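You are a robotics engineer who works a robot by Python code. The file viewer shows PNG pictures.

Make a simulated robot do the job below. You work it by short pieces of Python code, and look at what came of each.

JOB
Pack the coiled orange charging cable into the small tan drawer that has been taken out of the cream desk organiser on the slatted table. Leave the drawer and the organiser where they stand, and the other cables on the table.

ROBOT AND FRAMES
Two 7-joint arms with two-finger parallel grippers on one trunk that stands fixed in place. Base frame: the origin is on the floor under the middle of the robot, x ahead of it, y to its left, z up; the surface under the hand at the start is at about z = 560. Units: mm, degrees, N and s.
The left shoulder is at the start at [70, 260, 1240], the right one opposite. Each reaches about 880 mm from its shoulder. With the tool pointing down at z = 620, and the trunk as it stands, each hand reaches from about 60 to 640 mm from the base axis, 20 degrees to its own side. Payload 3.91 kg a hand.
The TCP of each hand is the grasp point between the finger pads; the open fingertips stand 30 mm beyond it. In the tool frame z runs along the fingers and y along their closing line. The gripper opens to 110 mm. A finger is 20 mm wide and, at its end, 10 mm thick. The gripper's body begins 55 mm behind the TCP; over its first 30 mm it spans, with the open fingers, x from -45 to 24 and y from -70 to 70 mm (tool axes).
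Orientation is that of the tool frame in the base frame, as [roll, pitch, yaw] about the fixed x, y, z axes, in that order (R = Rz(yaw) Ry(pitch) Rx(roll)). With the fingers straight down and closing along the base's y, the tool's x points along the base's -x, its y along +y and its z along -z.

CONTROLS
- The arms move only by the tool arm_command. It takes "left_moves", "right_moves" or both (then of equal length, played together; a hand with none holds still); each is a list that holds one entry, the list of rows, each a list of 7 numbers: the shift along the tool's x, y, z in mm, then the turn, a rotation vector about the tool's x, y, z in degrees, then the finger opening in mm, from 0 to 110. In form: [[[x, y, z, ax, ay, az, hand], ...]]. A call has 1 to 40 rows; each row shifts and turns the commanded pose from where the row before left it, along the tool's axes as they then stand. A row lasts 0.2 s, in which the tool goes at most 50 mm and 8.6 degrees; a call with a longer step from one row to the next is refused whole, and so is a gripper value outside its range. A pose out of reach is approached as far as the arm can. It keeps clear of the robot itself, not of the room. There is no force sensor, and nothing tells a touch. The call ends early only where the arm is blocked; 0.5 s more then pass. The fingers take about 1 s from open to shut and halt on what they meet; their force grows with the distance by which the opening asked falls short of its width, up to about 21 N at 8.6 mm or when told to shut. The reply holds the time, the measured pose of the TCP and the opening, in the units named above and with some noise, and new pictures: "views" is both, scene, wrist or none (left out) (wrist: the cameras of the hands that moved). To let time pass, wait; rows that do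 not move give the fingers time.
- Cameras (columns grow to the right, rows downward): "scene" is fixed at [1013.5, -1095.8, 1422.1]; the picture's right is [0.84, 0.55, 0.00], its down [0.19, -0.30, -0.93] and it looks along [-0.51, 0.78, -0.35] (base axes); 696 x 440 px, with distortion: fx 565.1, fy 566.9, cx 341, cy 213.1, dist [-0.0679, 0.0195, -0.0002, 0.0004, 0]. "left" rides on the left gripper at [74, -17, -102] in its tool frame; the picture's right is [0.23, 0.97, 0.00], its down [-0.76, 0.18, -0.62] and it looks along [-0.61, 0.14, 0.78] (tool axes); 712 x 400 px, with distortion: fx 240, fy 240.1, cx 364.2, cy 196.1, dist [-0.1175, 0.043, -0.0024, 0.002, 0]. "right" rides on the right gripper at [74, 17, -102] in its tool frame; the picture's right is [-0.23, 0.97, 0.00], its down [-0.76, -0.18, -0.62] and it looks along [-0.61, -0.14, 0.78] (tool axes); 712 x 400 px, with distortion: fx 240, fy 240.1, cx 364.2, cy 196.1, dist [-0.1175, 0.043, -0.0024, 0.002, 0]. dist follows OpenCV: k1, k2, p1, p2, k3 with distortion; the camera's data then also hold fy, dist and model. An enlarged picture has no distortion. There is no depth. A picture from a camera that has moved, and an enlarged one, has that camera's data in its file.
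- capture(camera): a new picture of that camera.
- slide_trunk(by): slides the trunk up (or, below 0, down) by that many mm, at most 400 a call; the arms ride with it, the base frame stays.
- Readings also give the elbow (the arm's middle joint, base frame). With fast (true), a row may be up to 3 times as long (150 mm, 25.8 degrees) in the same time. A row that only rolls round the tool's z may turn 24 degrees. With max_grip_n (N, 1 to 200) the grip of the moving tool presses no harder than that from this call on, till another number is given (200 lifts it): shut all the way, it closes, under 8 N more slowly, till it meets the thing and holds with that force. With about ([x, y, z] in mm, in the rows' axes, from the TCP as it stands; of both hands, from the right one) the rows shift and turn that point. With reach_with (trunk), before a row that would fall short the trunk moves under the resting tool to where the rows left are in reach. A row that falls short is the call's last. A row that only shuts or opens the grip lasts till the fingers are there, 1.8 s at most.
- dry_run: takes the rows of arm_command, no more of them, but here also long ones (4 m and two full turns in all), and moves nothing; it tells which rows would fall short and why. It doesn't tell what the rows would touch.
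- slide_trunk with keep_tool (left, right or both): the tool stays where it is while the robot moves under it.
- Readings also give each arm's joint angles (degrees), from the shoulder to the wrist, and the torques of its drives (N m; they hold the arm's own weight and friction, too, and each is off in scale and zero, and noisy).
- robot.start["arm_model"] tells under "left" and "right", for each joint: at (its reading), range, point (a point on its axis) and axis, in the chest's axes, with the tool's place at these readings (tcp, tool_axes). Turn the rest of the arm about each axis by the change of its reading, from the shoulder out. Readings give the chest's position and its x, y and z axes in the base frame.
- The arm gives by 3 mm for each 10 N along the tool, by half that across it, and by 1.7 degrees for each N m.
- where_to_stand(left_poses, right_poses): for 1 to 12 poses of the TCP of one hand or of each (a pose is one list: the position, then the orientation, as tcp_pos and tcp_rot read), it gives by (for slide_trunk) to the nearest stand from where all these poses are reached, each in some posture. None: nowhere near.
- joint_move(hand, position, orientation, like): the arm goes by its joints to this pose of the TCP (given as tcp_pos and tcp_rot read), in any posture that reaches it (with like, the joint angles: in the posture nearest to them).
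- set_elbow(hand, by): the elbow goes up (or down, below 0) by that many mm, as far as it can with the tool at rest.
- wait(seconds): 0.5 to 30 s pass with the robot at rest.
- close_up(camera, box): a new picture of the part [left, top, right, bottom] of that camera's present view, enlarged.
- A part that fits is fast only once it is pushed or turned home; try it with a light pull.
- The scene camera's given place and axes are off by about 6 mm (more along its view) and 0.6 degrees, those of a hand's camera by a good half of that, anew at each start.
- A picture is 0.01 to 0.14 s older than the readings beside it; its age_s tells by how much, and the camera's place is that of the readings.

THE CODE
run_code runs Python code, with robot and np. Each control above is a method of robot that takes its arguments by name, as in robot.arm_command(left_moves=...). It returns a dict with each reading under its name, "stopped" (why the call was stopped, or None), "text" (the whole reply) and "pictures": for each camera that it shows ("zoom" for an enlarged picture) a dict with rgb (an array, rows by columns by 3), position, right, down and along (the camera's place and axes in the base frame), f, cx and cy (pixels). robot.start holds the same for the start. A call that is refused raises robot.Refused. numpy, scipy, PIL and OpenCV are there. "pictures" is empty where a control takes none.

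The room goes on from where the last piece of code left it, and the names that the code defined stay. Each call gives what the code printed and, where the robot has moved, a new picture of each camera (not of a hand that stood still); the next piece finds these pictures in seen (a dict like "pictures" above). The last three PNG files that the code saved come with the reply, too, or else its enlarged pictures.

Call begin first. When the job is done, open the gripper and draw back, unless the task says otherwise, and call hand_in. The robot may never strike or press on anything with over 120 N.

Request:
begin()

```text
The code runs in /workdir/runs/start0.
t: 0.0
left_tcp_pos: [456.7, -21.8, 1223.4]
left_tcp_rot: [180.0, -0.1, -179.9]
left_width: 110.0
left_joint angles: [146.5, -7.0, -125.0, 93.9, -40.7, 53.0, -162.7]
left_joint torques: [12.62, 8.66, 2.36, -7.15, 0.05, -0.09, 0.11]
left_elbow: [288.6, 188.4, 1540.7]
right_tcp_pos: [436.8, -485.1, 1214.1]
right_tcp_rot: [-180.0, 0.1, 180.0]
right_width: 110.0
right_joint angles: [-18.2, 136.6, 19.1, 103.0, -71.9, 40.8, 125.4]
right_joint torques: [14.84, 8.42, 7.25, -5.25, 0.05, 0.06, 0.0]
right_elbow: [184.8, -510.8, 1495.6]
trunk travel left (down, up): [-750.0, 190.0]
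chest position: [0.4, 0.1, 1240.5]
chest axes: [[1.0, 0.0002, -0.0001], [-0.0002, 1.0, 0.0002], [0.0001, -0.0002, 1.0]]
at 0 s; pictures: scene, right, left
```

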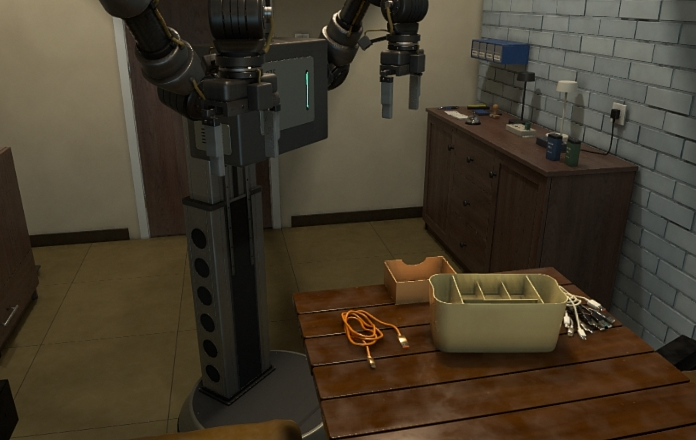

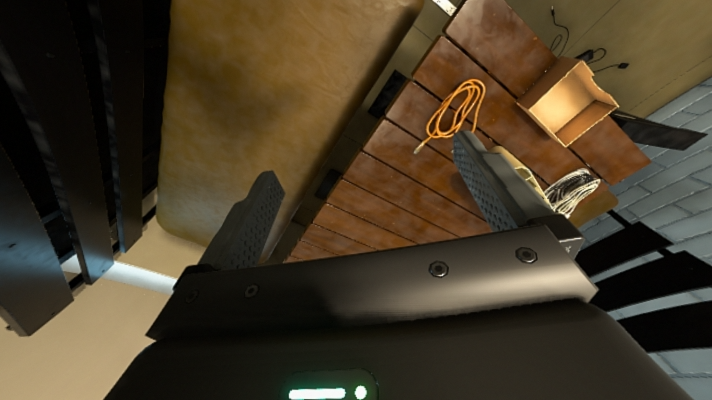

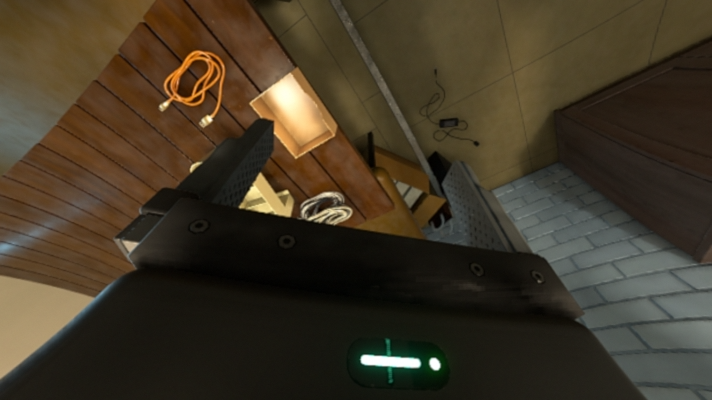

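```python
import numpy as np, cv2
from PIL import Image
print(robot.start.keys())
for k,p in robot.start['pictures'].items():
    print(k,{a:(b if a!='rgb' else b.shape) for a,b in p.items()})
print(robot.start['arm_model'])
r=robot.close_up(camera='scene',box=[310,220,490,380]); Image.fromarray(r['pictures']['zoom']['rgb']).save('a.png'); z_scene=r['pictures']['zoom']
print({a:(b if a!='rgb' else b.shape) for a,b in z_scene.items()})
r=robot.close_up(camera='left',box=[140,30,360,180]); Image.fromarray(r['pictures']['zoom']['rgb']).save('b.png'); z_left=r['pictures']['zoom']
r=robot.close_up(camera='right',box=[400,30,640,190]); Image.fromarray(r['pictures']['zoom']['rgb']).save('c.png'); z_right=r['pictures']['zoom']
```

```text
dict_keys(['stopped', 'text', 't', 'left_tcp_pos', 'left_tcp_rot', 'left_width', 'left_joint angles', 'left_joint torques', 'left_elbow', 'right_tcp_pos', 'right_tcp_rot', 'right_width', 'right_joint angles', 'right_joint torques', 'right_elbow', 'trunk travel left (down, up)', 'chest position', 'chest axes', 'pictures', 'arm_model'])
scene {'position': array([ 1013.5, -1095.8,  1422.1]), 'right': array([0.837 , 0.5472, 0.    ]), 'down': array([ 0.1942, -0.2971, -0.9349]), 'along': array([-0.5116,  0.7825, -0.355 ]), 'f': 565.1, 'cx': 341.0, 'cy': 213.1, 'fy': 566.9, 'dist': array([-0.0679,  0.0195, -0.0002,  0.0004,  0.    ]), 'model': 'radial', 'age_s': 0.097, 'rgb': (440, 696, 3)}
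right {'position': array([ 362.6, -467.2, 1317.4]), 'right': array([ 0.2285,  0.9735, -0.0014]), 'down': array([ 0.7618, -0.1779,  0.6229]), 'along': array([ 0.6062, -0.1434, -0.7823]), 'f': 240.0, 'cx': 364.2, 'cy': 196.1, 'fy': 240.1, 'dist': array([-0.1175,  0.043 , -0.0024,  0.002 ,  0.    ]), 'model': 'radial', 'age_s': 0.09, 'rgb': (400, 712, 3)}
left {'position': array([ 381.8,  -39.2, 1324.3]), 'right': array([-0.2292,  0.9734,  0.0017]), 'down': array([0.7629, 0.1785, 0.6214]), 'along': array([ 0.6045,  0.1437, -0.7835]), 'f': 240.0, 'cx': 364.2, 'cy': 196.1, 'fy': 240.1, 'dist': array([-0.1175,  0.043 , -0.0024,  0.002 ,  0.    ]), 'model': 'radial', 'age_s': 0.085, 'rgb': (400, 712, 3)}
{'left': {'at': [146.52, -7.03, -125.04, 93.95, -40.73, 53.04, -162.74], 'range': [[-66.0, 170.0], [-23.0, 147.0], [-147.0, 147.0], [2.0, 144.0], [-84.0, 84.0], [-115.0, 115.0], [-172.0, 172.0]], 'point': [[69.8, 188.1, 0.0], [69.8, 260.4, 0.0], [132.0, 246.6, 94.0], [290.1, 189.0, 300.9], [397.3, -2.7, 219.8], [456.4, -21.0, 173.2], [456.3, -21.0, 118.2]], 'axis': [[0.0, -1.0, 0.0002], [-0.8342, 0.0001, 0.5515], [-0.5473, 0.1222, -0.828], [0.7217, 0.5698, -0.393], [-0.5752, 0.1779, -0.7985], [0.2957, 0.9553, -0.0002], [0.001, -0.0001, 1.0]], 'slides': [False, False, False, False, False, False, False], 'tcp': [456.2, -21.0, -16.8], 'tool_axes': [[-1.0, -0.0011, 0.001], [-0.0011, 1.0, 0.0001], [-0.001, 0.0001, -1.0]]}, 'right': {'at': [-18.2, 136.55, 19.06, 102.95, -71.93, 40.8, 125.39], 'range': [[-66.0, 170.0], [-23.0, 147.0], [-147.0, 147.0], [2.0, 144.0], [-84.0, 84.0], [-115.0, 115.0], [-172.0, 172.0]], 'point': [[69.8, -187.5, 0.1], [69.8, -259.9, 0.1], [95.6, -337.9, 78.5], [185.6, -512.7, 258.6], [406.3, -442.4, 224.5], [435.7, -483.8, 165.9], [435.7, -483.8, 110.9]], 'axis':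 [[0.0, -1.0, 0.0002], [-0.95, 0.0001, 0.3122], [0.2267, -0.6876, 0.6898], [-0.1073, 0.6864, 0.7193], [0.4379, -0.6169, 0.6539], [0.8153, 0.579, 0.0003], [0.0006, -0.0004, -1.0]], 'slides': [False, False, False, False, False, False, False], 'tcp': [435.8, -483.8, -24.1], 'tool_axes': [[-1.0, 0.0002, -0.0006], [0.0002, 1.0, -0.0004], [0.0006, -0.0004, -1.0]]}}
{'position': array([ 1013.5, -1095.8,  1422.1]), 'right': array([0.837 , 0.5472, 0.    ]), 'down': array([ 0.1942, -0.2971, -0.9349]), 'along': array([-0.5116,  0.7825, -0.355 ]), 'f': 1543.7, 'cx': 185.0, 'cy': -18.9, 'age_s': 0.097, 'rgb': (441, 696, 3)}
at 0 s; pictures: a.png, b.png, c.png
```

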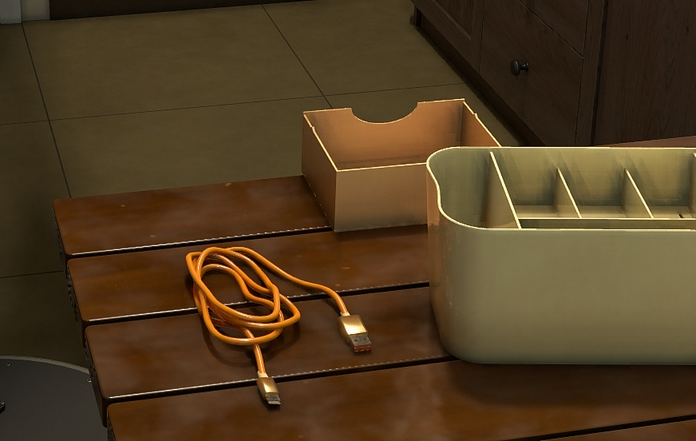

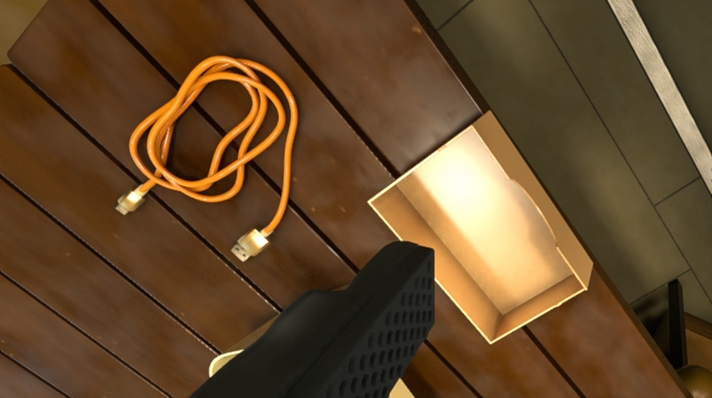

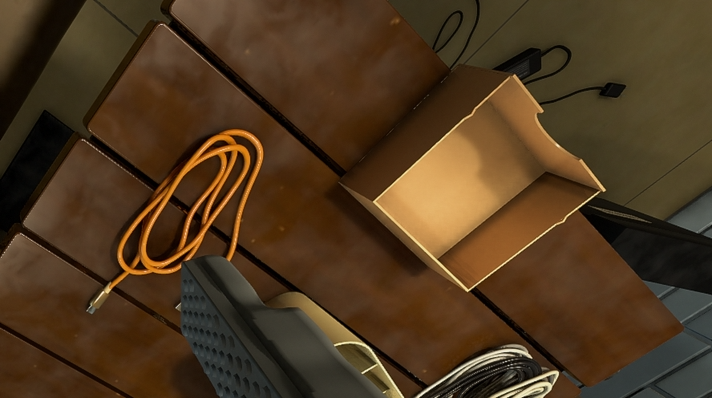

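```python
from scipy.spatial.transform import Rotation as Rot
def ray(p,uv):
    u,v=uv
    fy=p.get('fy',p['f'])
    if 'dist' in p and p['dist'] is not None:
        K=np.array([[p['f'],0,p['cx']],[0,fy,p['cy']],[0,0,1]])
        x,y=cv2.undistortPointsIter(np.array([[[u,v]]],float),K,np.array(p['dist']),None,None,(cv2.TERM_CRITERIA_COUNT|cv2.TERM_CRITERIA_EPS,50,1e-9))[0,0]
    else:
        x=(u-p['cx'])/p['f']; y=(v-p['cy'])/fy
    d=x*np.array(p['right'])+y*np.array(p['down'])+np.array(p['along'])
    return np.array(p['position'],float),d/np.linalg.norm(d)
def onz(p,uv,z):
    o,d=ray(p,uv); return o+d*(z-o[2])/d[2]
def tri(*obs):
    A=np.zeros((3,3));b=np.zeros(3);rs=[ray(p,uv) for p,uv in obs]
    for o,d in rs:
        M=np.eye(3)-np.outer(d,d);A+=M;b+=M@o
    x=np.linalg.solve(A,b)
    return x.round(1),[round(float(np.linalg.norm(np.cross(x-o,d))),1) for o,d in rs]
def proj(p,X):
    X=np.atleast_2d(np.array(X,float))-p['position']
    c=np.stack([X@p['right'],X@p['down'],X@p['along']],1)
    fy=p.get('fy',p['f'])
    K=np.array([[p['f'],0,p['cx']],[0,fy,p['cy']],[0,0,1]])
    return cv2.projectPoints(c,np.zeros(3),np.zeros(3),K,np.array(p.get('dist',np.zeros(5)),float))[0][:,0]
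S,L,Rr=z_scene,z_left,z_right
print('drawer back-left top',tri((S,(336,171)),(L,(368,202)),(Rr,(374,202))))
print('drawer back-right top',tri((L,(491,343)),(Rr,(469,290))))
print('drawer front-left top',tri((S,(303,112)),(L,(474,125)),(Rr,(514,75))))
print('drawer front-right top',tri((S,(464,99)),(L,(588,289)),(Rr,(605,190))))
print('drawer back-left bottom',tri((S,(334,231)),(Rr,(339,182))))
print('usbc tip',tri((S,(274,404)),(L,(120,211)),(Rr,(89,311))))
print('usba tip',tri((S,(362,349)),(L,(239,256))))
print('coil top',tri((S,(203,250)),(L,(218,58)),(Rr,(235,131))))
```

```text
drawer back-left top (array([ 558.7, -208.2,  898.6]), [3.8, 6.7, 3.3])
drawer back-right top (array([ 650.7, -119.2,  899.5]), [4.5, 4.5])
drawer front-left top (array([ 491.8, -136.9,  899.3]), [3.9, 6.9, 3.5])
drawer front-right top (array([587.8, -46.7, 899. ]), [3.7, 6.6, 3.2])
drawer back-left bottom (array([ 562.4, -208. ,  850.3]), [0.8, 0.8])
usbc tip (array([ 628.4, -417. ,  853.2]), [4.6, 6.4, 2.7])
usba tip (array([ 644.8, -333.3,  850.8]), [4.6, 4.6])
coil top (array([ 499. , -303.1,  866.3]), [10.3, 11.2, 4.0])
at 0 s; pictures: none, as the robot has not moved
```

```python
state={'last':robot.start}
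def Rm(rpy): return Rot.from_euler('xyz',rpy,degrees=True).as_matrix()
def pose(h,r=None):
    r=r or state['last']; return np.array(r[h+'_tcp_pos'],float),Rm(r[h+'_tcp_rot'])
def Rdown(yaw,tilt=0,side=0):
    # yaw 0: tool x = -base x. 
    return Rot.from_euler('z',yaw,degrees=True).as_matrix()@np.diag([-1.,1,-1])@Rot.from_euler('yx',[tilt,side],degrees=True).as_matrix()
def rows_to(p0,R0,p1,R1,w,step=40,astep=7.5,w0=None):
    rv=Rot.from_matrix(R0.T@R1).as_rotvec(degrees=True)
    n=int(max(1,np.ceil(np.linalg.norm(p1-p0)/step),np.ceil(np.linalg.norm(rv)/astep)))
    rows=[];R=R0.copy();dR=Rot.from_rotvec(rv/n,degrees=True).as_matrix()
    for i in range(n):
        d=R.T@((p1-p0)/n)
        ww=w if w0 is None else w0+(w-w0)*(i+1)/n
        rows.append([float(x) for x in (*d,*(rv/n),ww)]);R=R@dR
    return rows
grip={'left':110,'right':110}
def rep(r,h):
    print(h,'t',r['t'],'pos',r[h+'_tcp_pos'],'rot',r[h+'_tcp_rot'],'w',r[h+'_width'],'stopped',r['stopped'])
def move(h,p=None,R=None,w=None,step=40,astep=7.5,dry=False,views='none',**kw):
    p0,R0=pose(h)
    p=p0 if p is None else np.array(p,float); R=R0 if R is None else R
    w=grip[h] if w is None else w
    rows=rows_to(p0,R0,p,R,w,step,astep)
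    if dry:
        r=robot.dry_run(**{h+'_moves':[rows]}); print(r['text']); return r
    grip[h]=w
    for i in range(0,len(rows),40):
        r=robot.arm_command(**{h+'_moves':[rows[i:i+40]]},views=views,**kw); state['last']=r
        if r['stopped']: break
    rep(r,h); return r
def zoom(cam,box,name=None):
    p=robot.close_up(camera=cam,box=[int(b) for b in box])['pictures']['zoom']
    if name: Image.fromarray(p['rgb']).save(name)
    return p
def cap(cam):
    return robot.capture(camera=cam)['pictures'][cam]
move('right',[490,-340,1050],Rdown(0),dry=True)
r=move('right',[490,-340,1050],Rdown(0))
print(r['text'])
```

```text
every row is in reach
right t 1.9 pos [488.1, -338.7, 1051.4] rot [-180.0, 0.1, 180.0] w 110.0 stopped None
t: 1.9
left_tcp_pos: [457.1, -22.1, 1223.9]
left_tcp_rot: [179.9, 0.0, -179.9]
left_width: 110.0
left_joint angles: [146.5, -7.1, -125.1, 93.9, -40.7, 53.0, -162.7]
left_joint torques: [11.8, 9.26, 2.88, -7.28, 0.05, 0.03, 0.05]
left_elbow: [292.2, 186.9, 1540.3]
right_tcp_pos: [488.1, -338.7, 1051.4]
right_tcp_rot: [-180.0, 0.1, 180.0]
right_width: 110.0
right_joint angles: [-50.1, 141.5, 40.1, 112.9, -58.0, 19.5, 156.4]
right_joint torques: [21.98, 3.42, 7.59, -2.63, 0.14, -0.01, -0.02]
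right_elbow: [323.3, -478.9, 1423.5]
right joints allow a turn about the tool's z of: [10.0, -330.0]
trunk travel left (down, up): [-750.0, 190.0]
chest position: [0.3, -0.9, 1240.2]
chest axes: [[1.0, -0.0001, 0.0005], [0.0001, 1.0, 0.0006], [-0.0005, -0.0006, 1.0]]
at 2 s; pictures: scene, right
```

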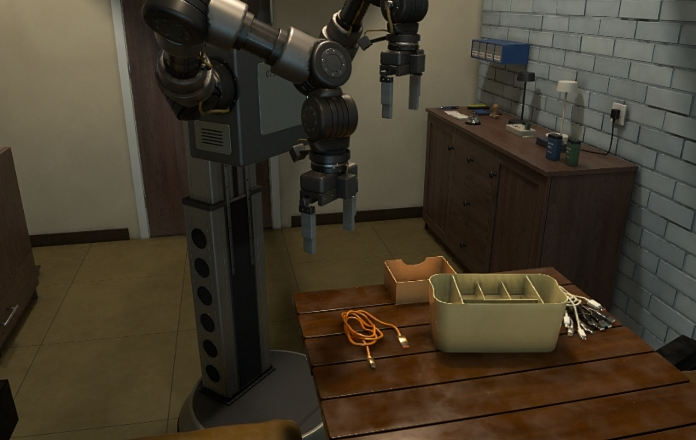

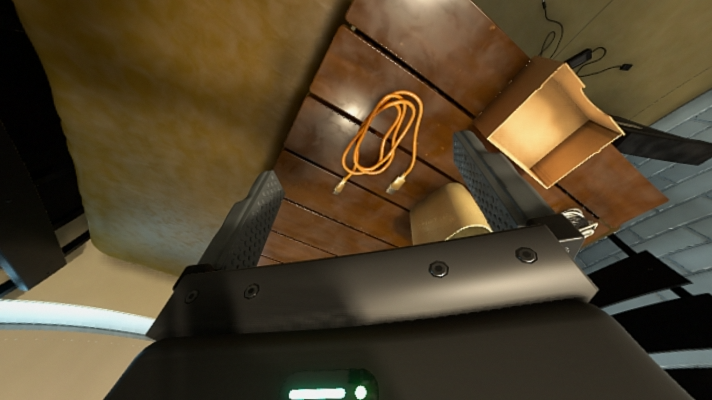

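```python
A1=zoom('right',[300,80,470,205],'a.png')
D1=zoom('right',[460,45,640,200],'b.png')
r=move('right',[570,-330,1040],Rdown(0))
A2=zoom('right',[280,10,460,150],'c.png')
```

```text
right t 3.2 pos [569.4, -330.3, 1041.7] rot [-180.0, 0.1, 180.0] w 110.0 stopped None
at 3 s; pictures: scene, right, a.png, b.png, c.png
```

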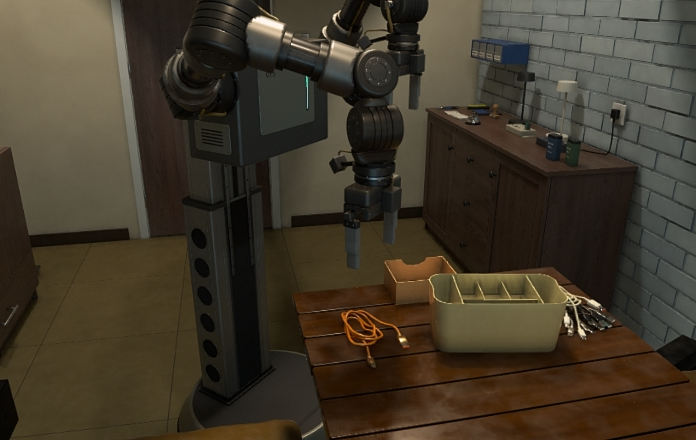

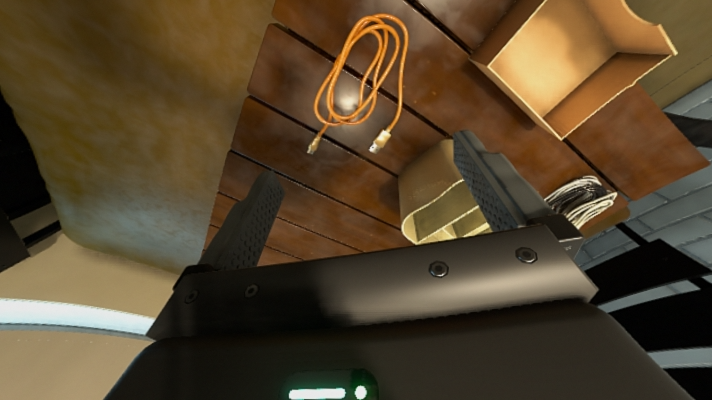

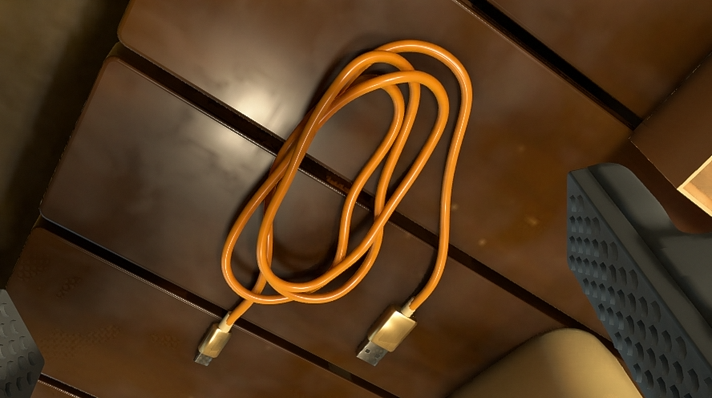

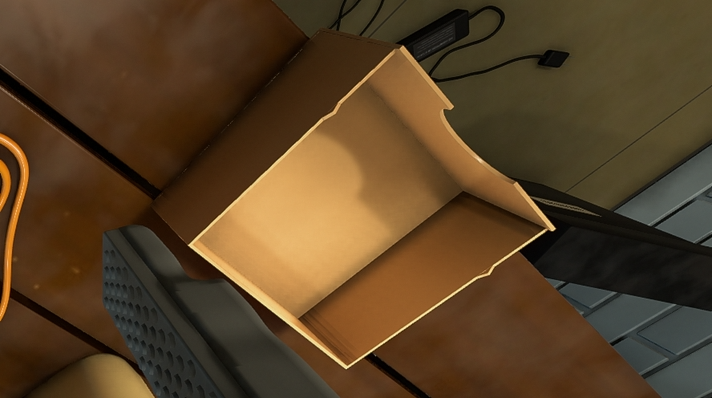

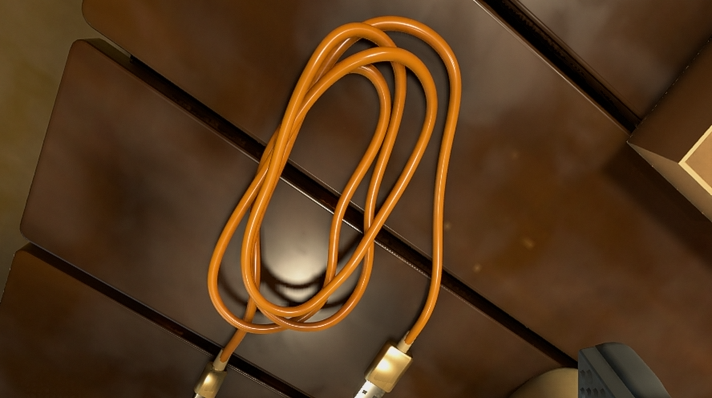

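```python
D2=zoom('right',[460,0,690,160],'b.png')
def ortho(p,z,x0,x1,y0,y1,s=4,name=None,grid=20):
    # image: up = +x ; left = +y
    xs=np.arange(x1,x0,-1/s); ys=np.arange(y1,y0,-1/s)
    X,Y=np.meshgrid(xs,ys,indexing='ij')
    P=np.stack([X.ravel(),Y.ravel(),np.full(X.size,z)],1)-p['position']
    c=np.stack([P@p['right'],P@p['down'],P@p['along']],1)
    x=c[:,0]/c[:,2];y=c[:,1]/c[:,2]
    if 'dist' in p:
        k1,k2,p1,p2,k3=p['dist'];r2=x*x+y*y;f=1+k1*r2+k2*r2*r2
        x,y=x*f+2*p1*x*y+p2*(r2+2*x*x),y*f+p1*(r2+2*y*y)+2*p2*x*y
    u=(x*p['f']+p['cx']).reshape(X.shape).astype(np.float32);v=(y*p.get('fy',p['f'])+p['cy']).reshape(X.shape).astype(np.float32)
    im=cv2.remap(p['rgb'],u,v,cv2.INTER_LINEAR).copy()
    if grid:
        ov=im.copy()
        for gx in range(int(np.ceil(x0/grid))*grid,int(x1),grid):
            r_=int((x1-gx)*s);cv2.line(ov,(0,r_),(im.shape[1],r_),(0,255,255),1);cv2.putText(im,str(gx),(2,r_-2),0,0.4,(255,255,255),1);cv2.putText(ov,str(gx),(2,r_-2),0,0.4,(255,255,255),1)
        for gy in range(int(np.ceil(y0/grid))*grid,int(y1),grid):
            c_=int((y1-gy)*s);cv2.line(ov,(c_,0),(c_,im.shape[0]),(0,255,255),1);cv2.putText(im,str(gy),(c_+2,12),0,0.4,(255,255,255),1);cv2.putText(ov,str(gy),(c_+2,12),0,0.4,(255,255,255),1)
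        im=cv2.addWeighted(im,0.7,ov,0.3,0)
    if name: Image.fromarray(im).save(name)
    return im
print('usbA neck',tri((A1,(410,309)),(A2,(405,344)),(S,(346,315))))
print('usbA neck',tri((A1,(410,309)),(A2,(405,344))))
print('usbC neck',tri((A1,(226,325)),(A2,(218,366))))
print('drawer bl bottom',tri((A1,(630,139)),(A2,(627,143))))
print('drawer bl top',tri((A1,(678,188)),(A2,(680,163)),(Rr,(374,202))))
print('slat corner',tri((A1,(40,215)),(A2,(20,240))))
print('spot',tri((A1,(482,242)),(A2,(477,268))),tri((A1,(534,222)),(A2,(529,243))))
ortho(A1,853,460,680,-460,-240,4,'a.png'); ortho(A2,853,460,680,-460,-240,4,'c.png');
```

```text
usbA neck (array([ 623.3, -309.3,  855.1]), [0.3, 2.1, 2.3])
usbA neck (array([ 617.9, -310.1,  862.9]), [0.3, 0.3])
usbC neck (array([ 610.3, -399.8,  858. ]), [0.9, 0.9])
drawer bl bottom (array([ 558.4, -211. ,  857.7]), [0.7, 0.7])
drawer bl top (array([ 558.9, -210.6,  904.3]), [0.8, 0.6, 1.0])
slat corner (array([ 537.5, -466.6,  850.5]), [0.7, 0.7])
spot (array([ 593. , -273.4,  857.3]), [0.3, 0.3]) (array([ 586.9, -250.8,  859.5]), [0.5, 0.5])
at 3 s; pictures: b.png, a.png, c.png
```

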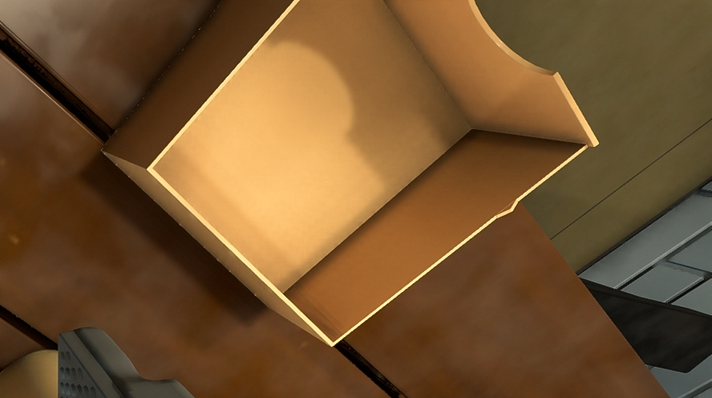

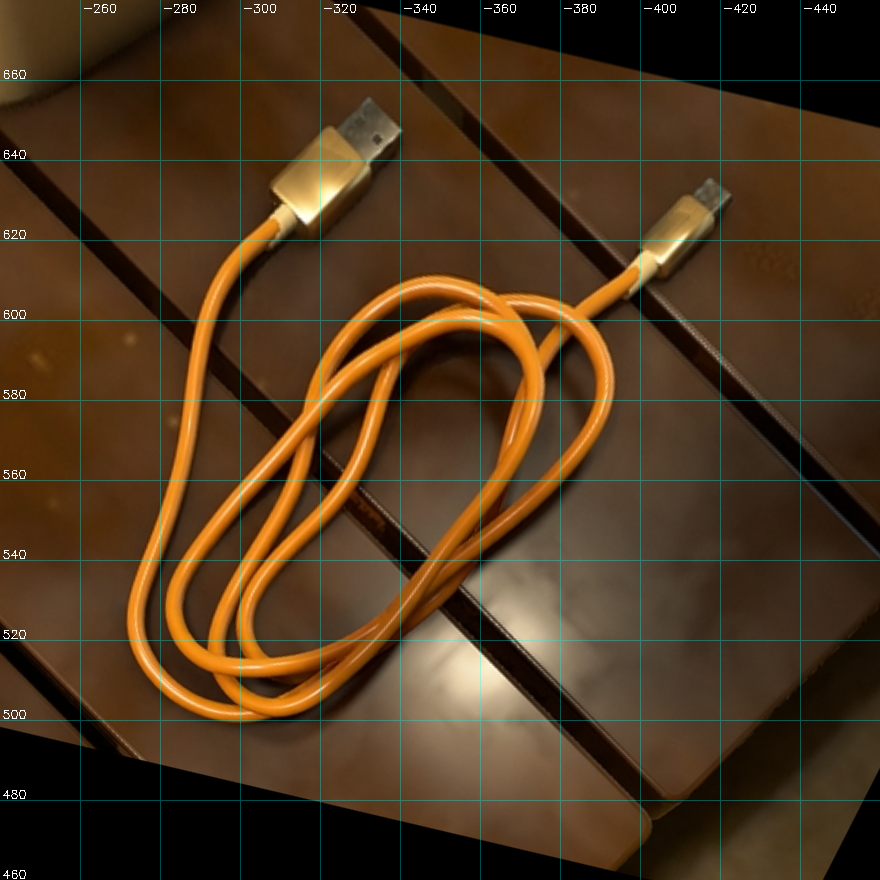

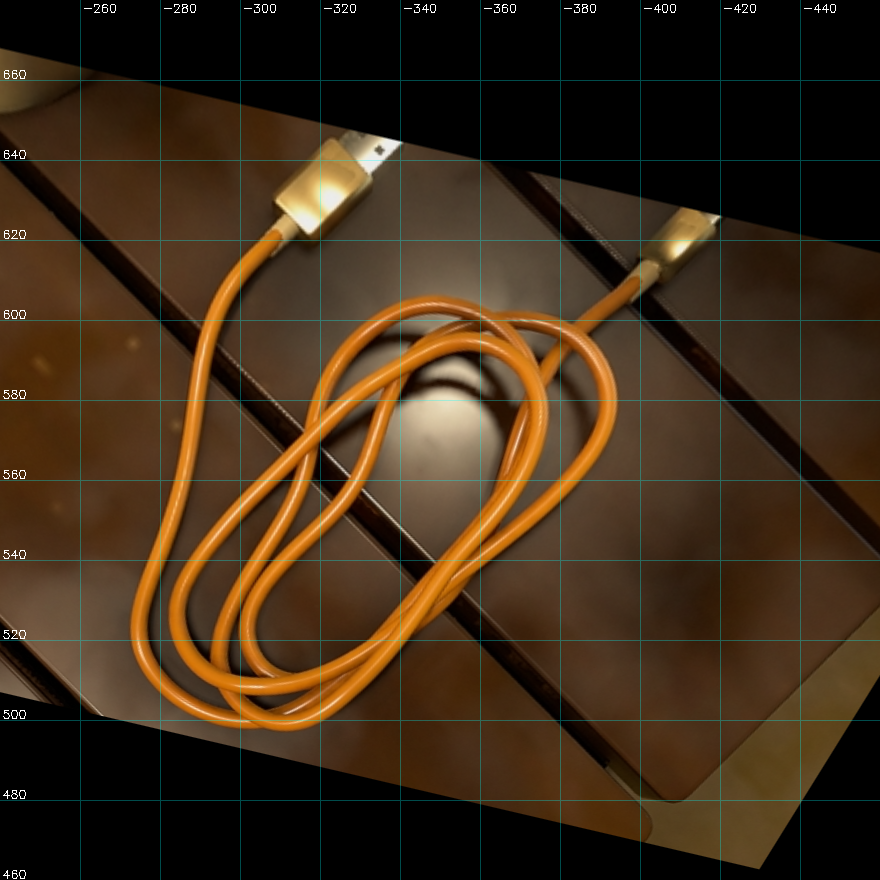

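```python
r=move('right',[560,-230,1060],Rdown(0))
D3=zoom('right',[380,0,600,160],'a.png')
A3=zoom('right',[200,10,400,160],'b.png')
Sz=zoom('scene',[370,240,486,314],'c.png')
```

```text
right t 4.0 pos [567.0, -302.2, 1044.6] rot [-180.0, 0.1, 180.0] w 110.0 stopped None
at 4 s; pictures: scene, right, a.png, b.png, c.png
```

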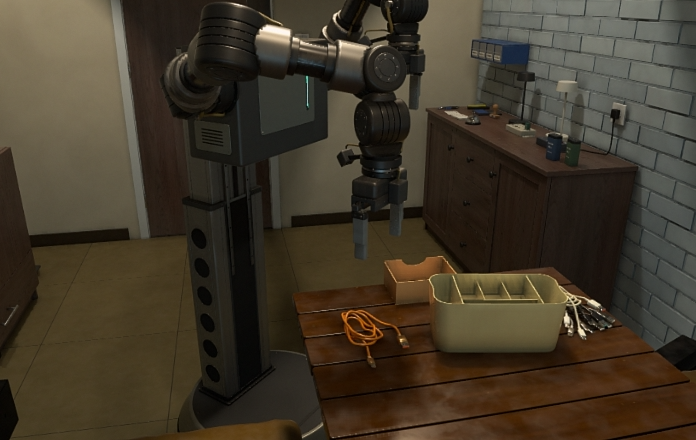

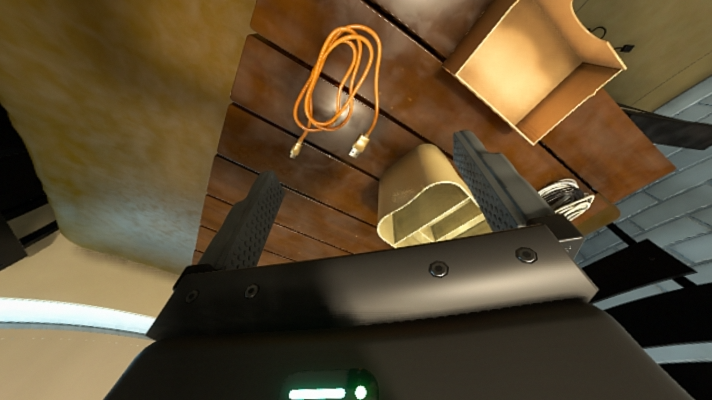

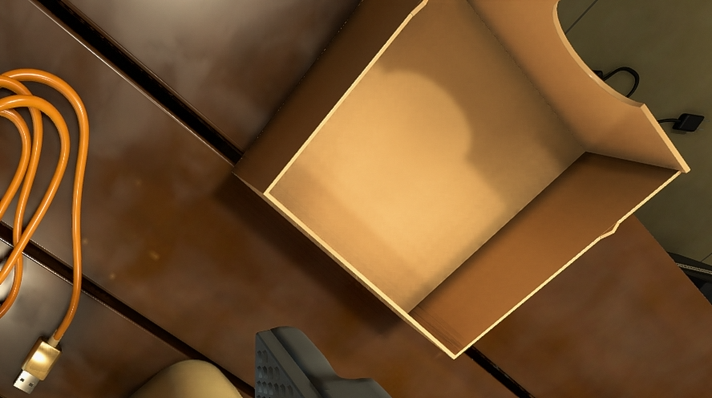

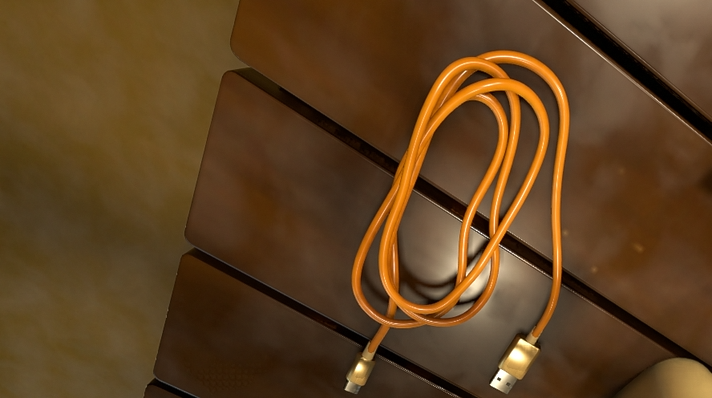

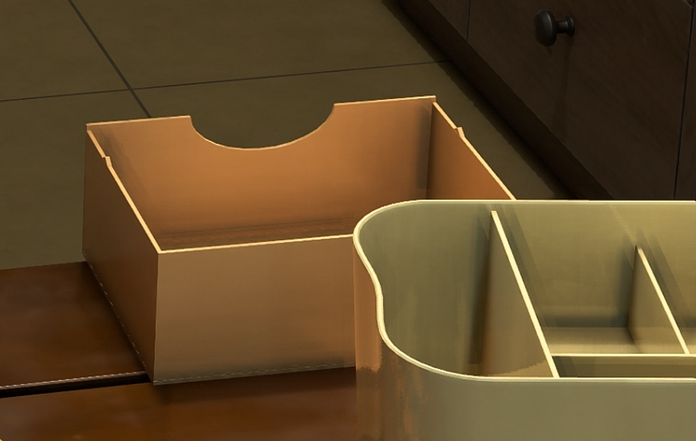

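```python
print(r['text'])
move('right',[560,-230,1060],Rdown(0),dry=True)
```

```text
t: 4.0
left_tcp_pos: [456.3, -22.2, 1222.8]
left_tcp_rot: [179.9, -0.1, -179.9]
left_width: 110.0
left_joint angles: [146.5, -7.1, -125.1, 93.9, -40.7, 53.0, -162.7]
left_joint torques: [12.16, 8.74, 2.4, -7.25, 0.07, 0.06, 0.06]
left_elbow: [290.2, 184.9, 1539.8]
right_tcp_pos: [567.0, -302.2, 1044.6]
right_tcp_rot: [-180.0, 0.1, 180.0]
right_width: 110.0
right_joint angles: [-66.3, 146.9, 60.8, 91.7, -73.7, 19.2, 146.3]
right_joint torques: [26.51, 1.56, 8.64, -2.95, 0.12, 0.16, -0.03]
right_elbow: [381.5, -442.8, 1360.0]
right hand out of reach, approached as far as the arm can: row 1 (row 1: joint 1, 2 at its end (1 is at the shoulder); short by 5.0 mm and 0.0 degrees)
right joints allow a turn about the tool's z of: [20.0, -310.0]
trunk travel left (down, up): [-750.0, 190.0]
chest position: [1.4, 0.1, 1240.0]
chest axes: [[1.0, 0.0, 0.0], [0.0, 1.0, 0.0004], [0.0, -0.0004, 1.0]]
right hand would fall short: row 1, 2 (row 1: joint 1, 2 at its end (1 is at the shoulder); short by 33.0 mm and 0.0 degrees; another posture of the arm reaches the last pose; with reach_with the robot looks for a place from which the rows are in reach)
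at 4 s; pictures: scene
```

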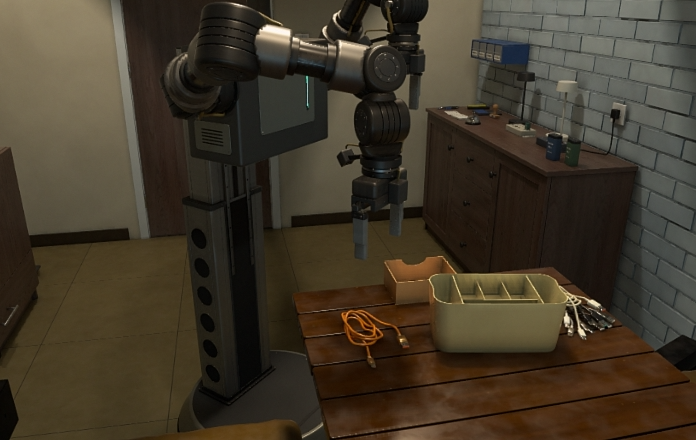

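```python
from scipy.optimize import least_squares
AM=robot.start['arm_model']
def fk(h,q,chest=(0,0,1240.),pts=False):
    m=AM[h];R=np.eye(3);t=np.zeros(3);P=[]
    for i in range(7):
        a=np.array(m['axis'][i]);a=a/np.linalg.norm(a);p=np.array(m['point'][i])
        P.append(R@p+t+chest)
        Ri=Rot.from_rotvec(a*np.radians(q[i]-m['at'][i])).as_matrix()
        t=R@(p-Ri@p)+t;R=R@Ri
    pos=R@np.array(m['tcp'])+t+chest; Rt=R@np.array(m['tool_axes']).T
    return (pos,Rt,np.array(P)) if pts else (pos,Rt)
print(fk('right',r['right_joint angles']))
def ik(h,p,R,q0,chest=(0,0,1240.),wc=0.3):
    rg=np.array(AM[h]['range']);mid=rg.mean(1);half=(rg[:,1]-rg[:,0])/2
    def f(q):
        a,B=fk(h,q,chest)
        return np.r_[a-p,Rot.from_matrix(R.T@B).as_rotvec(degrees=True)*3,wc*((q-mid)/half)**3*3]
    s=least_squares(f,np.clip(q0,rg[:,0]+.1,rg[:,1]-.1),bounds=(rg[:,0],rg[:,1]),max_nfev=60)
    q=s.x; return q,np.linalg.norm(f(q)[:6]),np.min(np.minimum(q-rg[:,0],rg[:,1]-q))
rng=np.random.default_rng(0)
rg=np.array(AM['right']['range'])
for nm,p,R in [('grasp',[555,-325,885],Rdown(-41)),('place',[572,-128,890],Rdown(44))]:
    sols=[]
    for k in range(25):
        q,e,m=ik('right',np.array(p,float),R,rng.uniform(rg[:,0],rg[:,1]))
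        if e<1 and not any(np.abs(q-s).max()<8 for s in sols):
            sols.append(q);print(nm,q.round(),round(m),fk('right',q,pts=True)[2][3].round())
print('bl',tri((D1,(190,245)),(D2,(150,169)),(D3,(266,195)),(Rr,(374,202))))
print('br',tri((D1,(346,368)),(D2,(333,346)),(D3,(454,358)),(Rr,(469,290))))
print('fr',tri((D1,(554,229)),(D2,(597,144)),(D3,(689,169)),(Rr,(605,190))))
print('fl',tri((D1,(402,46)),(Rr,(514,75)),(Sz,(87,124))))
print('fr in bottom',tri((D1,(463,191)),(D2,(471,128)),(D3,(586,151))))
```

```text
(array([ 566.77732086, -300.88490027, 1045.15349556]), array([[-1.00000014e+00,  2.76517954e-04,  2.08256456e-04],
       [ 2.76697813e-04,  1.00000002e+00, -2.88881060e-04],
       [-2.08256377e-04, -2.88943423e-04, -1.00000020e+00]]))
grasp [ 100.  -18.  129.   90.   54.    9. -121.] 5 [ 436. -167. 1282.]
grasp [ 101.   33. -133.   90.  -53.    9. -172.] 0 [ 399. -445. 1284.]
place [  94.   11. -117.   80.  -65.    8.  116.] 19 [ 447. -305. 1251.]
bl (array([ 558.4, -211.3,  906. ]), [1.2, 0.7, 0.8, 1.1])
br (array([ 648.8, -125.5,  909.9]), [1.4, 0.3, 1.0, 0.6])
fr (array([584.3, -57.5, 911.6]), [2.0, 0.5, 1.1, 0.6])
fl (array([ 495.1, -135.5,  899.8]), [1.0, 1.4, 0.9])
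fr in bottom (array([584.3, -58.7, 862.5]), [1.8, 0.8, 1.0])
at 4 s; pictures: none, as the robot has not moved
```

```python
import time
def rod(a,th):
    K=np.array([[0,-a[2],a[1]],[a[2],0,-a[0]],[-a[1],a[0],0]]);return np.eye(3)+np.sin(th)*K+(1-np.cos(th))*K@K
_M={h:(np.array([np.array(a)/np.linalg.norm(a) for a in AM[h]['axis']]),np.array(AM[h]['point']),np.array(AM[h]['at']),np.array(AM[h]['tcp']),np.array(AM[h]['tool_axes']).T,np.array(AM[h]['range'])) for h in AM}
def fkj(h,q,cz):
    ax,pt,at,tcp,T,rg=_M[h];R=np.eye(3);t=np.array([0,0,cz],float);P=[];A=[]
    for i in range(7):
        P.append(R@pt[i]+t);A.append(R@ax[i])
        Ri=rod(ax[i],np.radians(q[i]-at[i]));t=R@(pt[i]-Ri@pt[i])+t;R=R@Ri
    pos=R@tcp+t;P=np.array(P);A=np.array(A)
    J=np.vstack([np.cross(A,pos-P).T*np.pi/180,A.T*3])
    return pos,R@T,J,P
def ik2(h,p,R,q0,cz,it=60):
    rg=_M[h][5];mid=rg.mean(1);half=(rg[:,1]-rg[:,0])/2;q=np.array(q0,float)
    for k in range(it):
        a,B,J,P=fkj(h,q,cz)
        e=np.r_[p-a,Rot.from_matrix(R@B.T).as_rotvec(degrees=True)*3]
        Ji=J.T@np.linalg.inv(J@J.T+0.3*np.eye(6))
        g=(np.exp(-(q-rg[:,0])/15)-np.exp(-(rg[:,1]-q)/15))*15*(k<it-8)
        n=np.linalg.svd(J)[2][-1]
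        dq=Ji@e+n*(n@g)
        dq*=min(1,20/(np.abs(dq).max()+1e-9));q=np.clip(q+dq,rg[:,0],rg[:,1])
    return q,np.linalg.norm(e),np.min(np.minimum(q-rg[:,0],rg[:,1]-q))
t0=time.time()
for h in ['right']:
  for cz in [1140,1240,1420]:
    for y0 in [0,180]:
        sols=[]
        for k in range(14):
            q,e,m=ik2(h,np.array([555,-325,885.]),Rdown(-41+y0),rng.uniform(rg[:,0],rg[:,1]),cz)
            if e<1 and not any(np.abs(q-s).max()<15 for s in sols):
                sols.append(q)
                out=[]
                for dy in (85,-95):
                    qq=q.copy();mm=m;ee=0
                    for s in np.linspace(0,1,6)[1:]:
                        qq,e2,m2=ik2(h,np.array([555+17*s,-325+197*s,885+100*np.sin(np.pi*s)]),Rdown(-41+y0+dy*s),qq,cz,25);mm=min(mm,m2);ee=max(ee,e2)
                    out.append((dy,round(mm),round(ee)))
                print(h,cz,y0,q.round(),round(m),fkj(h,q,cz)[3][3].round(),out)
print(time.time()-t0)
```

```text
right 1140 0 [ 114.   33. -134.   96.  -58.   17. -170.] 2 [ 378. -450. 1256.] [(85, 0, 224), (-95, 2, 0)]
right 1140 180 [114. -18. 132.  96.  53.  19.  55.] 5 [ 415. -167. 1269.] [(85, 0, 93), (-95, 0, 94)]
right 1140 180 [ 110.   36. -125.   94.  -66.   14.    7.] 18 [ 377. -462. 1233.] [(85, 18, 0), (-95, 17, 0)]
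right 1240 0 [ 100.  -17.  130.   90.   53.    9. -121.] 6 [ 436. -169. 1285.] [(85, 0, 147), (-95, 0, 94)]
right 1240 0 [ 102.   32. -135.   90.  -51.   10. -171.] 1 [ 400. -441. 1289.] [(85, 0, 256), (-95, 1, 0)]
right 1240 180 [100. -17. 131.  90.  52.  10.  58.] 6 [ 436. -170. 1286.] [(85, 0, 94), (-95, 0, 95)]
right 1240 180 [  95.   36. -120.   88.  -63.    5.    4.] 21 [ 392. -460. 1255.] [(85, 20, 0), (-95, 20, 0)]
right 1420 0 [ 24.   4.  13.  68. -29. -93.  57.] 22 [ 253. -293. 1089.] [(85, 4, 0), (-95, 5, 0)]
right 1420 0 [ 23.   3.   7.  71.   0. -94.  33.] 21 [ 247. -284. 1085.] [(85, 5, 0), (-95, 4, 0)]
right 1420 0 [ 24.   2.   1.  69.  28. -93.  11.] 22 [ 255. -277. 1089.] [(85, 4, 0), (-95, 4, 0)]
right 1420 0 [ 71. -15. 114.  62.  56.  -3. -99.] 8 [ 418. -190. 1285.] [(85, 0, 120), (-95, 0, 60)]
right 1420 180 [ 32.  -2.   3.  57.  68. -87. 152.] 16 [ 296. -249. 1116.] [(85, 1, 0), (-95, 0, 162)]
right 1420 180 [  24.    4.   12.   69.  -24.  -94. -127.] 21 [ 251. -291. 1088.] [(85, 3, 0), (-95, 5, 0)]
right 1420 180 [  69.   29. -110.   62.  -55.   -3.  -14.] 29 [ 388. -418. 1287.] [(85, 24, 0), (-95, 22, 0)]
right 1420 180 [ 75. -13. 125.  64.  49.   2.  74.] 10 [ 426. -201. 1304.] [(85, 0, 61), (-95, 0, 34)]
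right 1420 180 [ 48. -14.  52.  51.  78. -45. 113.] 6 [ 360. -190. 1185.] [(85, 0, 61), (-95, 0, 34)]
right 1420 180 [ 62.  30. -92.  59. -63. -12. -23.] 21 [ 372. -423. 1259.] [(85, 21, 0), (-95, 20, 0)]
3.8485352993011475
at 4 s; pictures: none, as the robot has not moved
```

```python
r=move('right',[500,-450,1200],Rdown(0))
def rpy(R): return [float(x) for x in Rot.from_matrix(R).as_euler('xyz',degrees=True)]
q,e,m=ik2('right',np.array([520,-420,1150.]),Rdown(139),[95,36,-120,88,-63,5,4],1240);print(q.round(),e,m,fkj('right',q,1240)[3][3])
try:
    r=robot.joint_move(hand='right',position=[520,-420,1150],orientation=rpy(Rdown(139)),like=[float(x) for x in q]);state['last']=r;print(r['text'])
except robot.Refused as ex: print('refused',ex)
```

```text
right t 5.6 pos [499.2, -450.5, 1200.7] rot [179.8, 0.1, -179.9] w 110.0 stopped None
[ 136.   43. -136.   94.  -77.   31.   -7.] 5.851079975747715e-13 7.042209335204703 [ 289.0923301  -500.70428061 1435.20691437]
t: 11.9
left_tcp_pos: [457.0, -21.9, 1223.0]
left_tcp_rot: [180.0, -0.1, -179.9]
left_width: 110.0
left_joint angles: [146.4, -7.1, -125.1, 94.0, -40.7, 52.9, -162.7]
left_joint torques: [11.87, 9.12, 2.56, -7.05, 0.1, -0.02, 0.05]
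left_elbow: [290.3, 189.5, 1541.8]
right_tcp_pos: [519.9, -419.5, 1149.8]
right_tcp_rot: [-179.9, 0.0, -40.8]
right_width: 110.0
right_joint angles: [137.3, 42.0, -138.4, 94.9, -74.4, 32.0, -6.4]
right_joint torques: [21.79, -5.47, 8.33, -3.96, -0.04, 0.02, 0.01]
right_elbow: [287.3, -498.2, 1440.2]
trunk travel left (down, up): [-750.0, 190.0]
chest position: [-0.7, 0.7, 1241.2]
chest axes: [[1.0, 0.0, 0.0], [0.0, 1.0, 0.0], [0.0, 0.0, 1.0]]
at 12 s; pictures: scene, right
```

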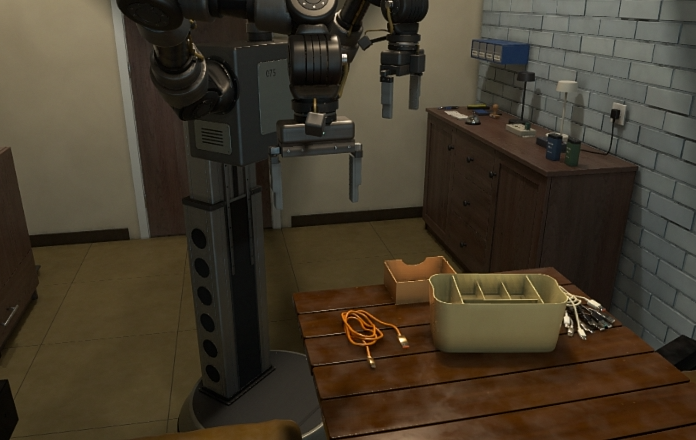

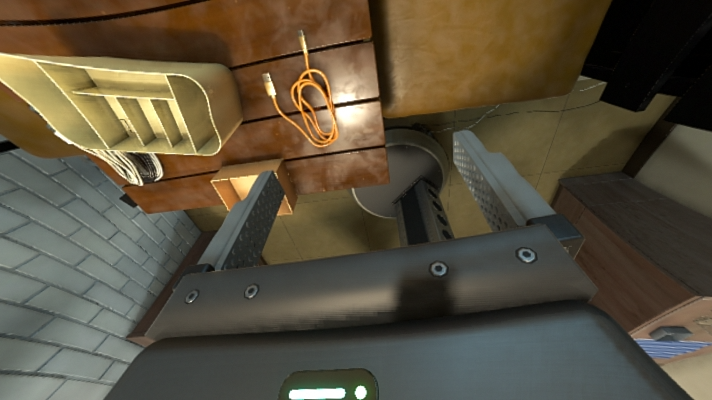

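```python
r=robot.slide_trunk(by=130,keep_tool='right');state['last']=r;rep(r,'right');print(r['right_joint angles'],r['chest position'])
r=move('right',[600,-370,1060],Rdown(139))
F4=cap('right')
A4=zoom('right',[250,50,450,200],'a.png')
r=move('right',[620,-190,1080],Rdown(139))
F5=cap('right')
D5=zoom('right',[250,60,450,220],'b.png')
print(r['right_joint angles'])
```

```text
right t 14.5 pos [519.4, -419.5, 1148.9] rot [-179.9, 0.1, -40.9] w 110.0 stopped None
[123.5, 45.5, -139.0, 99.2, -63.0, 18.9, -0.8] [-0.9, -1.1, 1367.7]
right t 15.9 pos [600.9, -371.1, 1061.6] rot [179.8, -0.1, -41.1] w 110.0 stopped None
right t 17.3 pos [619.2, -188.2, 1079.7] rot [179.8, -0.2, -41.2] w 110.0 stopped None
[98.0, 15.2, -115.3, 70.9, -70.6, 14.6, 7.5]
at 17 s; pictures: scene, right, left, a.png, b.png
```

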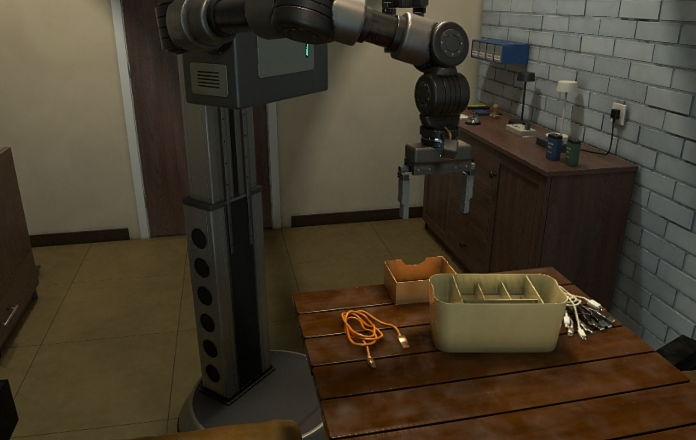

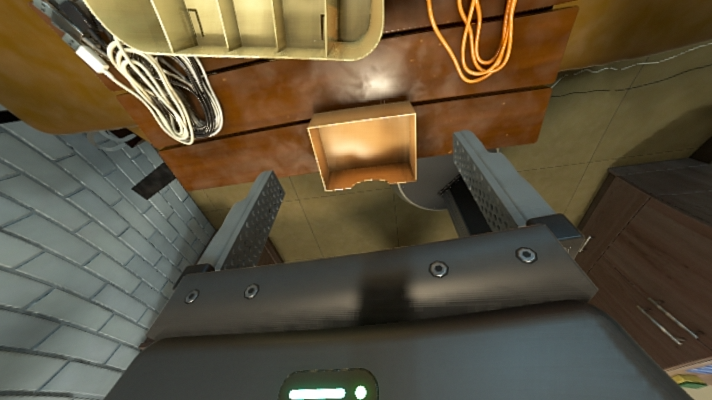

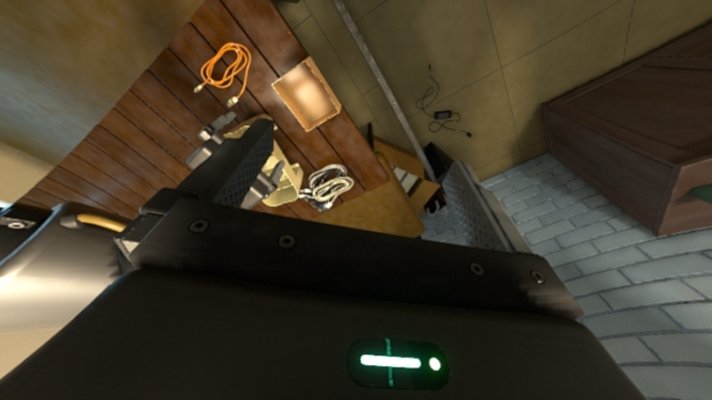

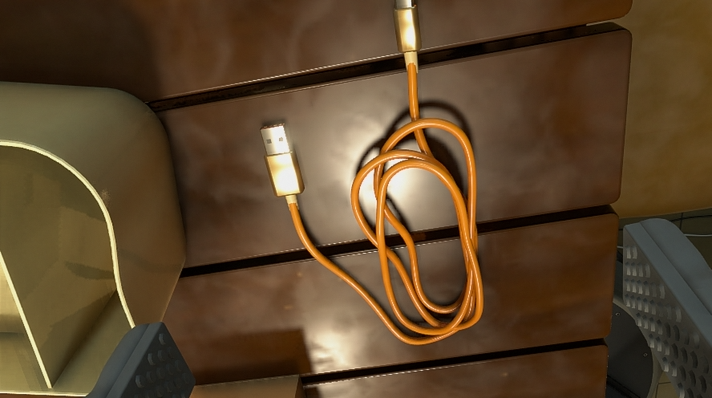

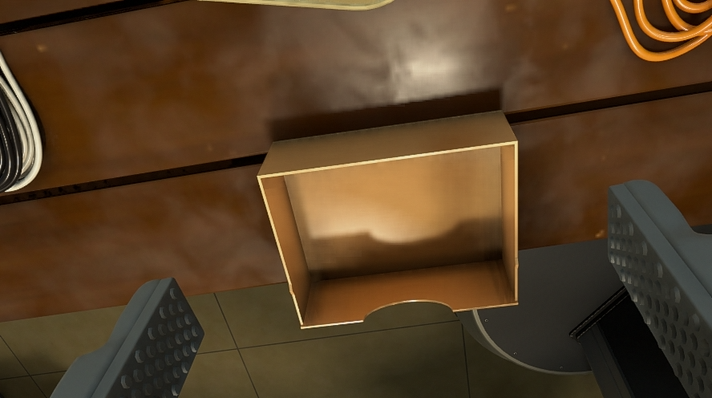

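```python
obs={
'bl':[('r',D1,(189.5,245)),('r',D2,(148.5,169)),('r',D3,(264.5,195)),('r',Rr,(373,202)),('r',D5,(518,141.5)),('r',A1,(677,188)),('r',A2,(679,163)),('s',Sz,(158,253)),('l',L,(367.5,202))],
'br':[('r',D1,(346,369)),('r',D2,(333,347)),('r',D3,(454,359)),('r',Rr,(469,291)),('r',D5,(257.5,176)),('l',L,(491,344))],
'fr':[('r',D1,(555,229)),('r',D2,(598,144)),('r',D3,(690,169)),('r',Rr,(606,190)),('r',D5,(301,328.5)),('s',Sz,(436,96))],
'fl':[('r',D1,(402,46)),('r',Rr,(514,75)),('r',D5,(518,304)),('s',Sz,(86,124))],
'blb':[('r',A1,(630,139)),('r',A2,(627,143)),('r',D2,(103,151)),('r',D3,(234,173)),('r',D5,(503,111)),('r',Rr,(339,182)),('s',Sz,(153,384))],
'Aneck':[('r',A1,(413,305)),('r',A2,(408,340)),('r',A3,(535,335)),('r',A4,(293,204)),('s',S,(344,310))],
'Cneck':[('r',A1,(231,319)),('r',A2,(222,358)),('r',A3,(371,349)),('r',A4,(411,65))],
'spot1':[('r',A1,(482,242)),('r',A2,(477,268)),('r',A3,(594,235)),('r',D3,(85,241))],
'spot2':[('r',A1,(534,222)),('r',A2,(529,243)),('r',A3,(657,237)),('r',D3,(126,255))],
}
def corr(p,d):
    C=np.stack([p['right'],p['down'],p['along']],1)
    C2=C@Rot.from_rotvec(d[3:],degrees=True).as_matrix()
    q=dict(p);q['position']=p['position']+C@d[:3];q['right'],q['down'],q['along']=C2.T;return q
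names=list(obs);X0=np.array([tri(*[(p,uv) for c,p,uv in obs[n]])[0] for n in names])
ci={'r':0,'l':1,'s':2}
def res(x):
    d=x[:18].reshape(3,6);X=x[18:].reshape(-1,3);o=[]
    for n,Xi in zip(names,X):
        for c,p,uv in obs[n]:
            O,D=ray(corr(p,d[ci[c]]),uv);o+=list(np.cross(Xi-O,D)/(0.8 if c!='s' else 0.8))
    return np.r_[o,d[0]/[2.5,2.5,2.5,.25,.25,.25],d[1]/[2.5,2.5,2.5,.25,.25,.25],d[2]/[4,4,8,.4,.4,.4]]
s=least_squares(res,np.r_[np.zeros(18),X0.ravel()])
CAL=s.x[:18].reshape(3,6);print(CAL.round(2));cov=np.linalg.inv(s.jac.T@s.jac);sd=np.sqrt(np.diag(cov))[18:].reshape(-1,3)
PT=dict(zip(names,s.x[18:].reshape(-1,3)))
for n,e in zip(names,sd):print(n,PT[n].round(1),e.round(1))
print(np.sqrt(np.mean(s.fun**2)))
print(np.linalg.norm(PT['bl']-PT['br']),np.linalg.norm(PT['fl']-PT['fr']),np.linalg.norm(PT['bl']-PT['fl']),np.linalg.norm(PT['br']-PT['fr']))
```

```text
[[ 0.57 -1.49  0.24  0.09  0.17 -0.04]
 [-1.58  3.41  1.02 -0.29 -0.1  -0.12]
 [-0.9   0.48  0.09  0.23 -0.25  0.02]]
bl [ 557.  -209.4  903.9] [0.4 0.4 2.3]
br [ 651.2 -119.6  904.3] [0.7 0.8 2.6]
fr [585.2 -49.6 905.7] [0.6 1.1 2.5]
fl [ 490.8 -139.5  905.8] [0.6 0.8 2.5]
blb [ 557.3 -209.3  855.1] [0.4 0.5 2.5]
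Aneck [ 616.6 -307.3  859.7] [0.5 0.4 2.4]
Cneck [ 606.2 -395.1  856.6] [0.6 0.6 2.6]
spot1 [ 562.9 -279.   908.8] [1.2 0.5 3.8]
spot2 [ 572.7 -256.2  888.1] [1.4 0.7 4. ]
2.147633184924047
130.16889714409905 130.40293061015873 96.30990390041867 96.21237763550657
at 17 s; pictures: none, as the robot has not moved
```

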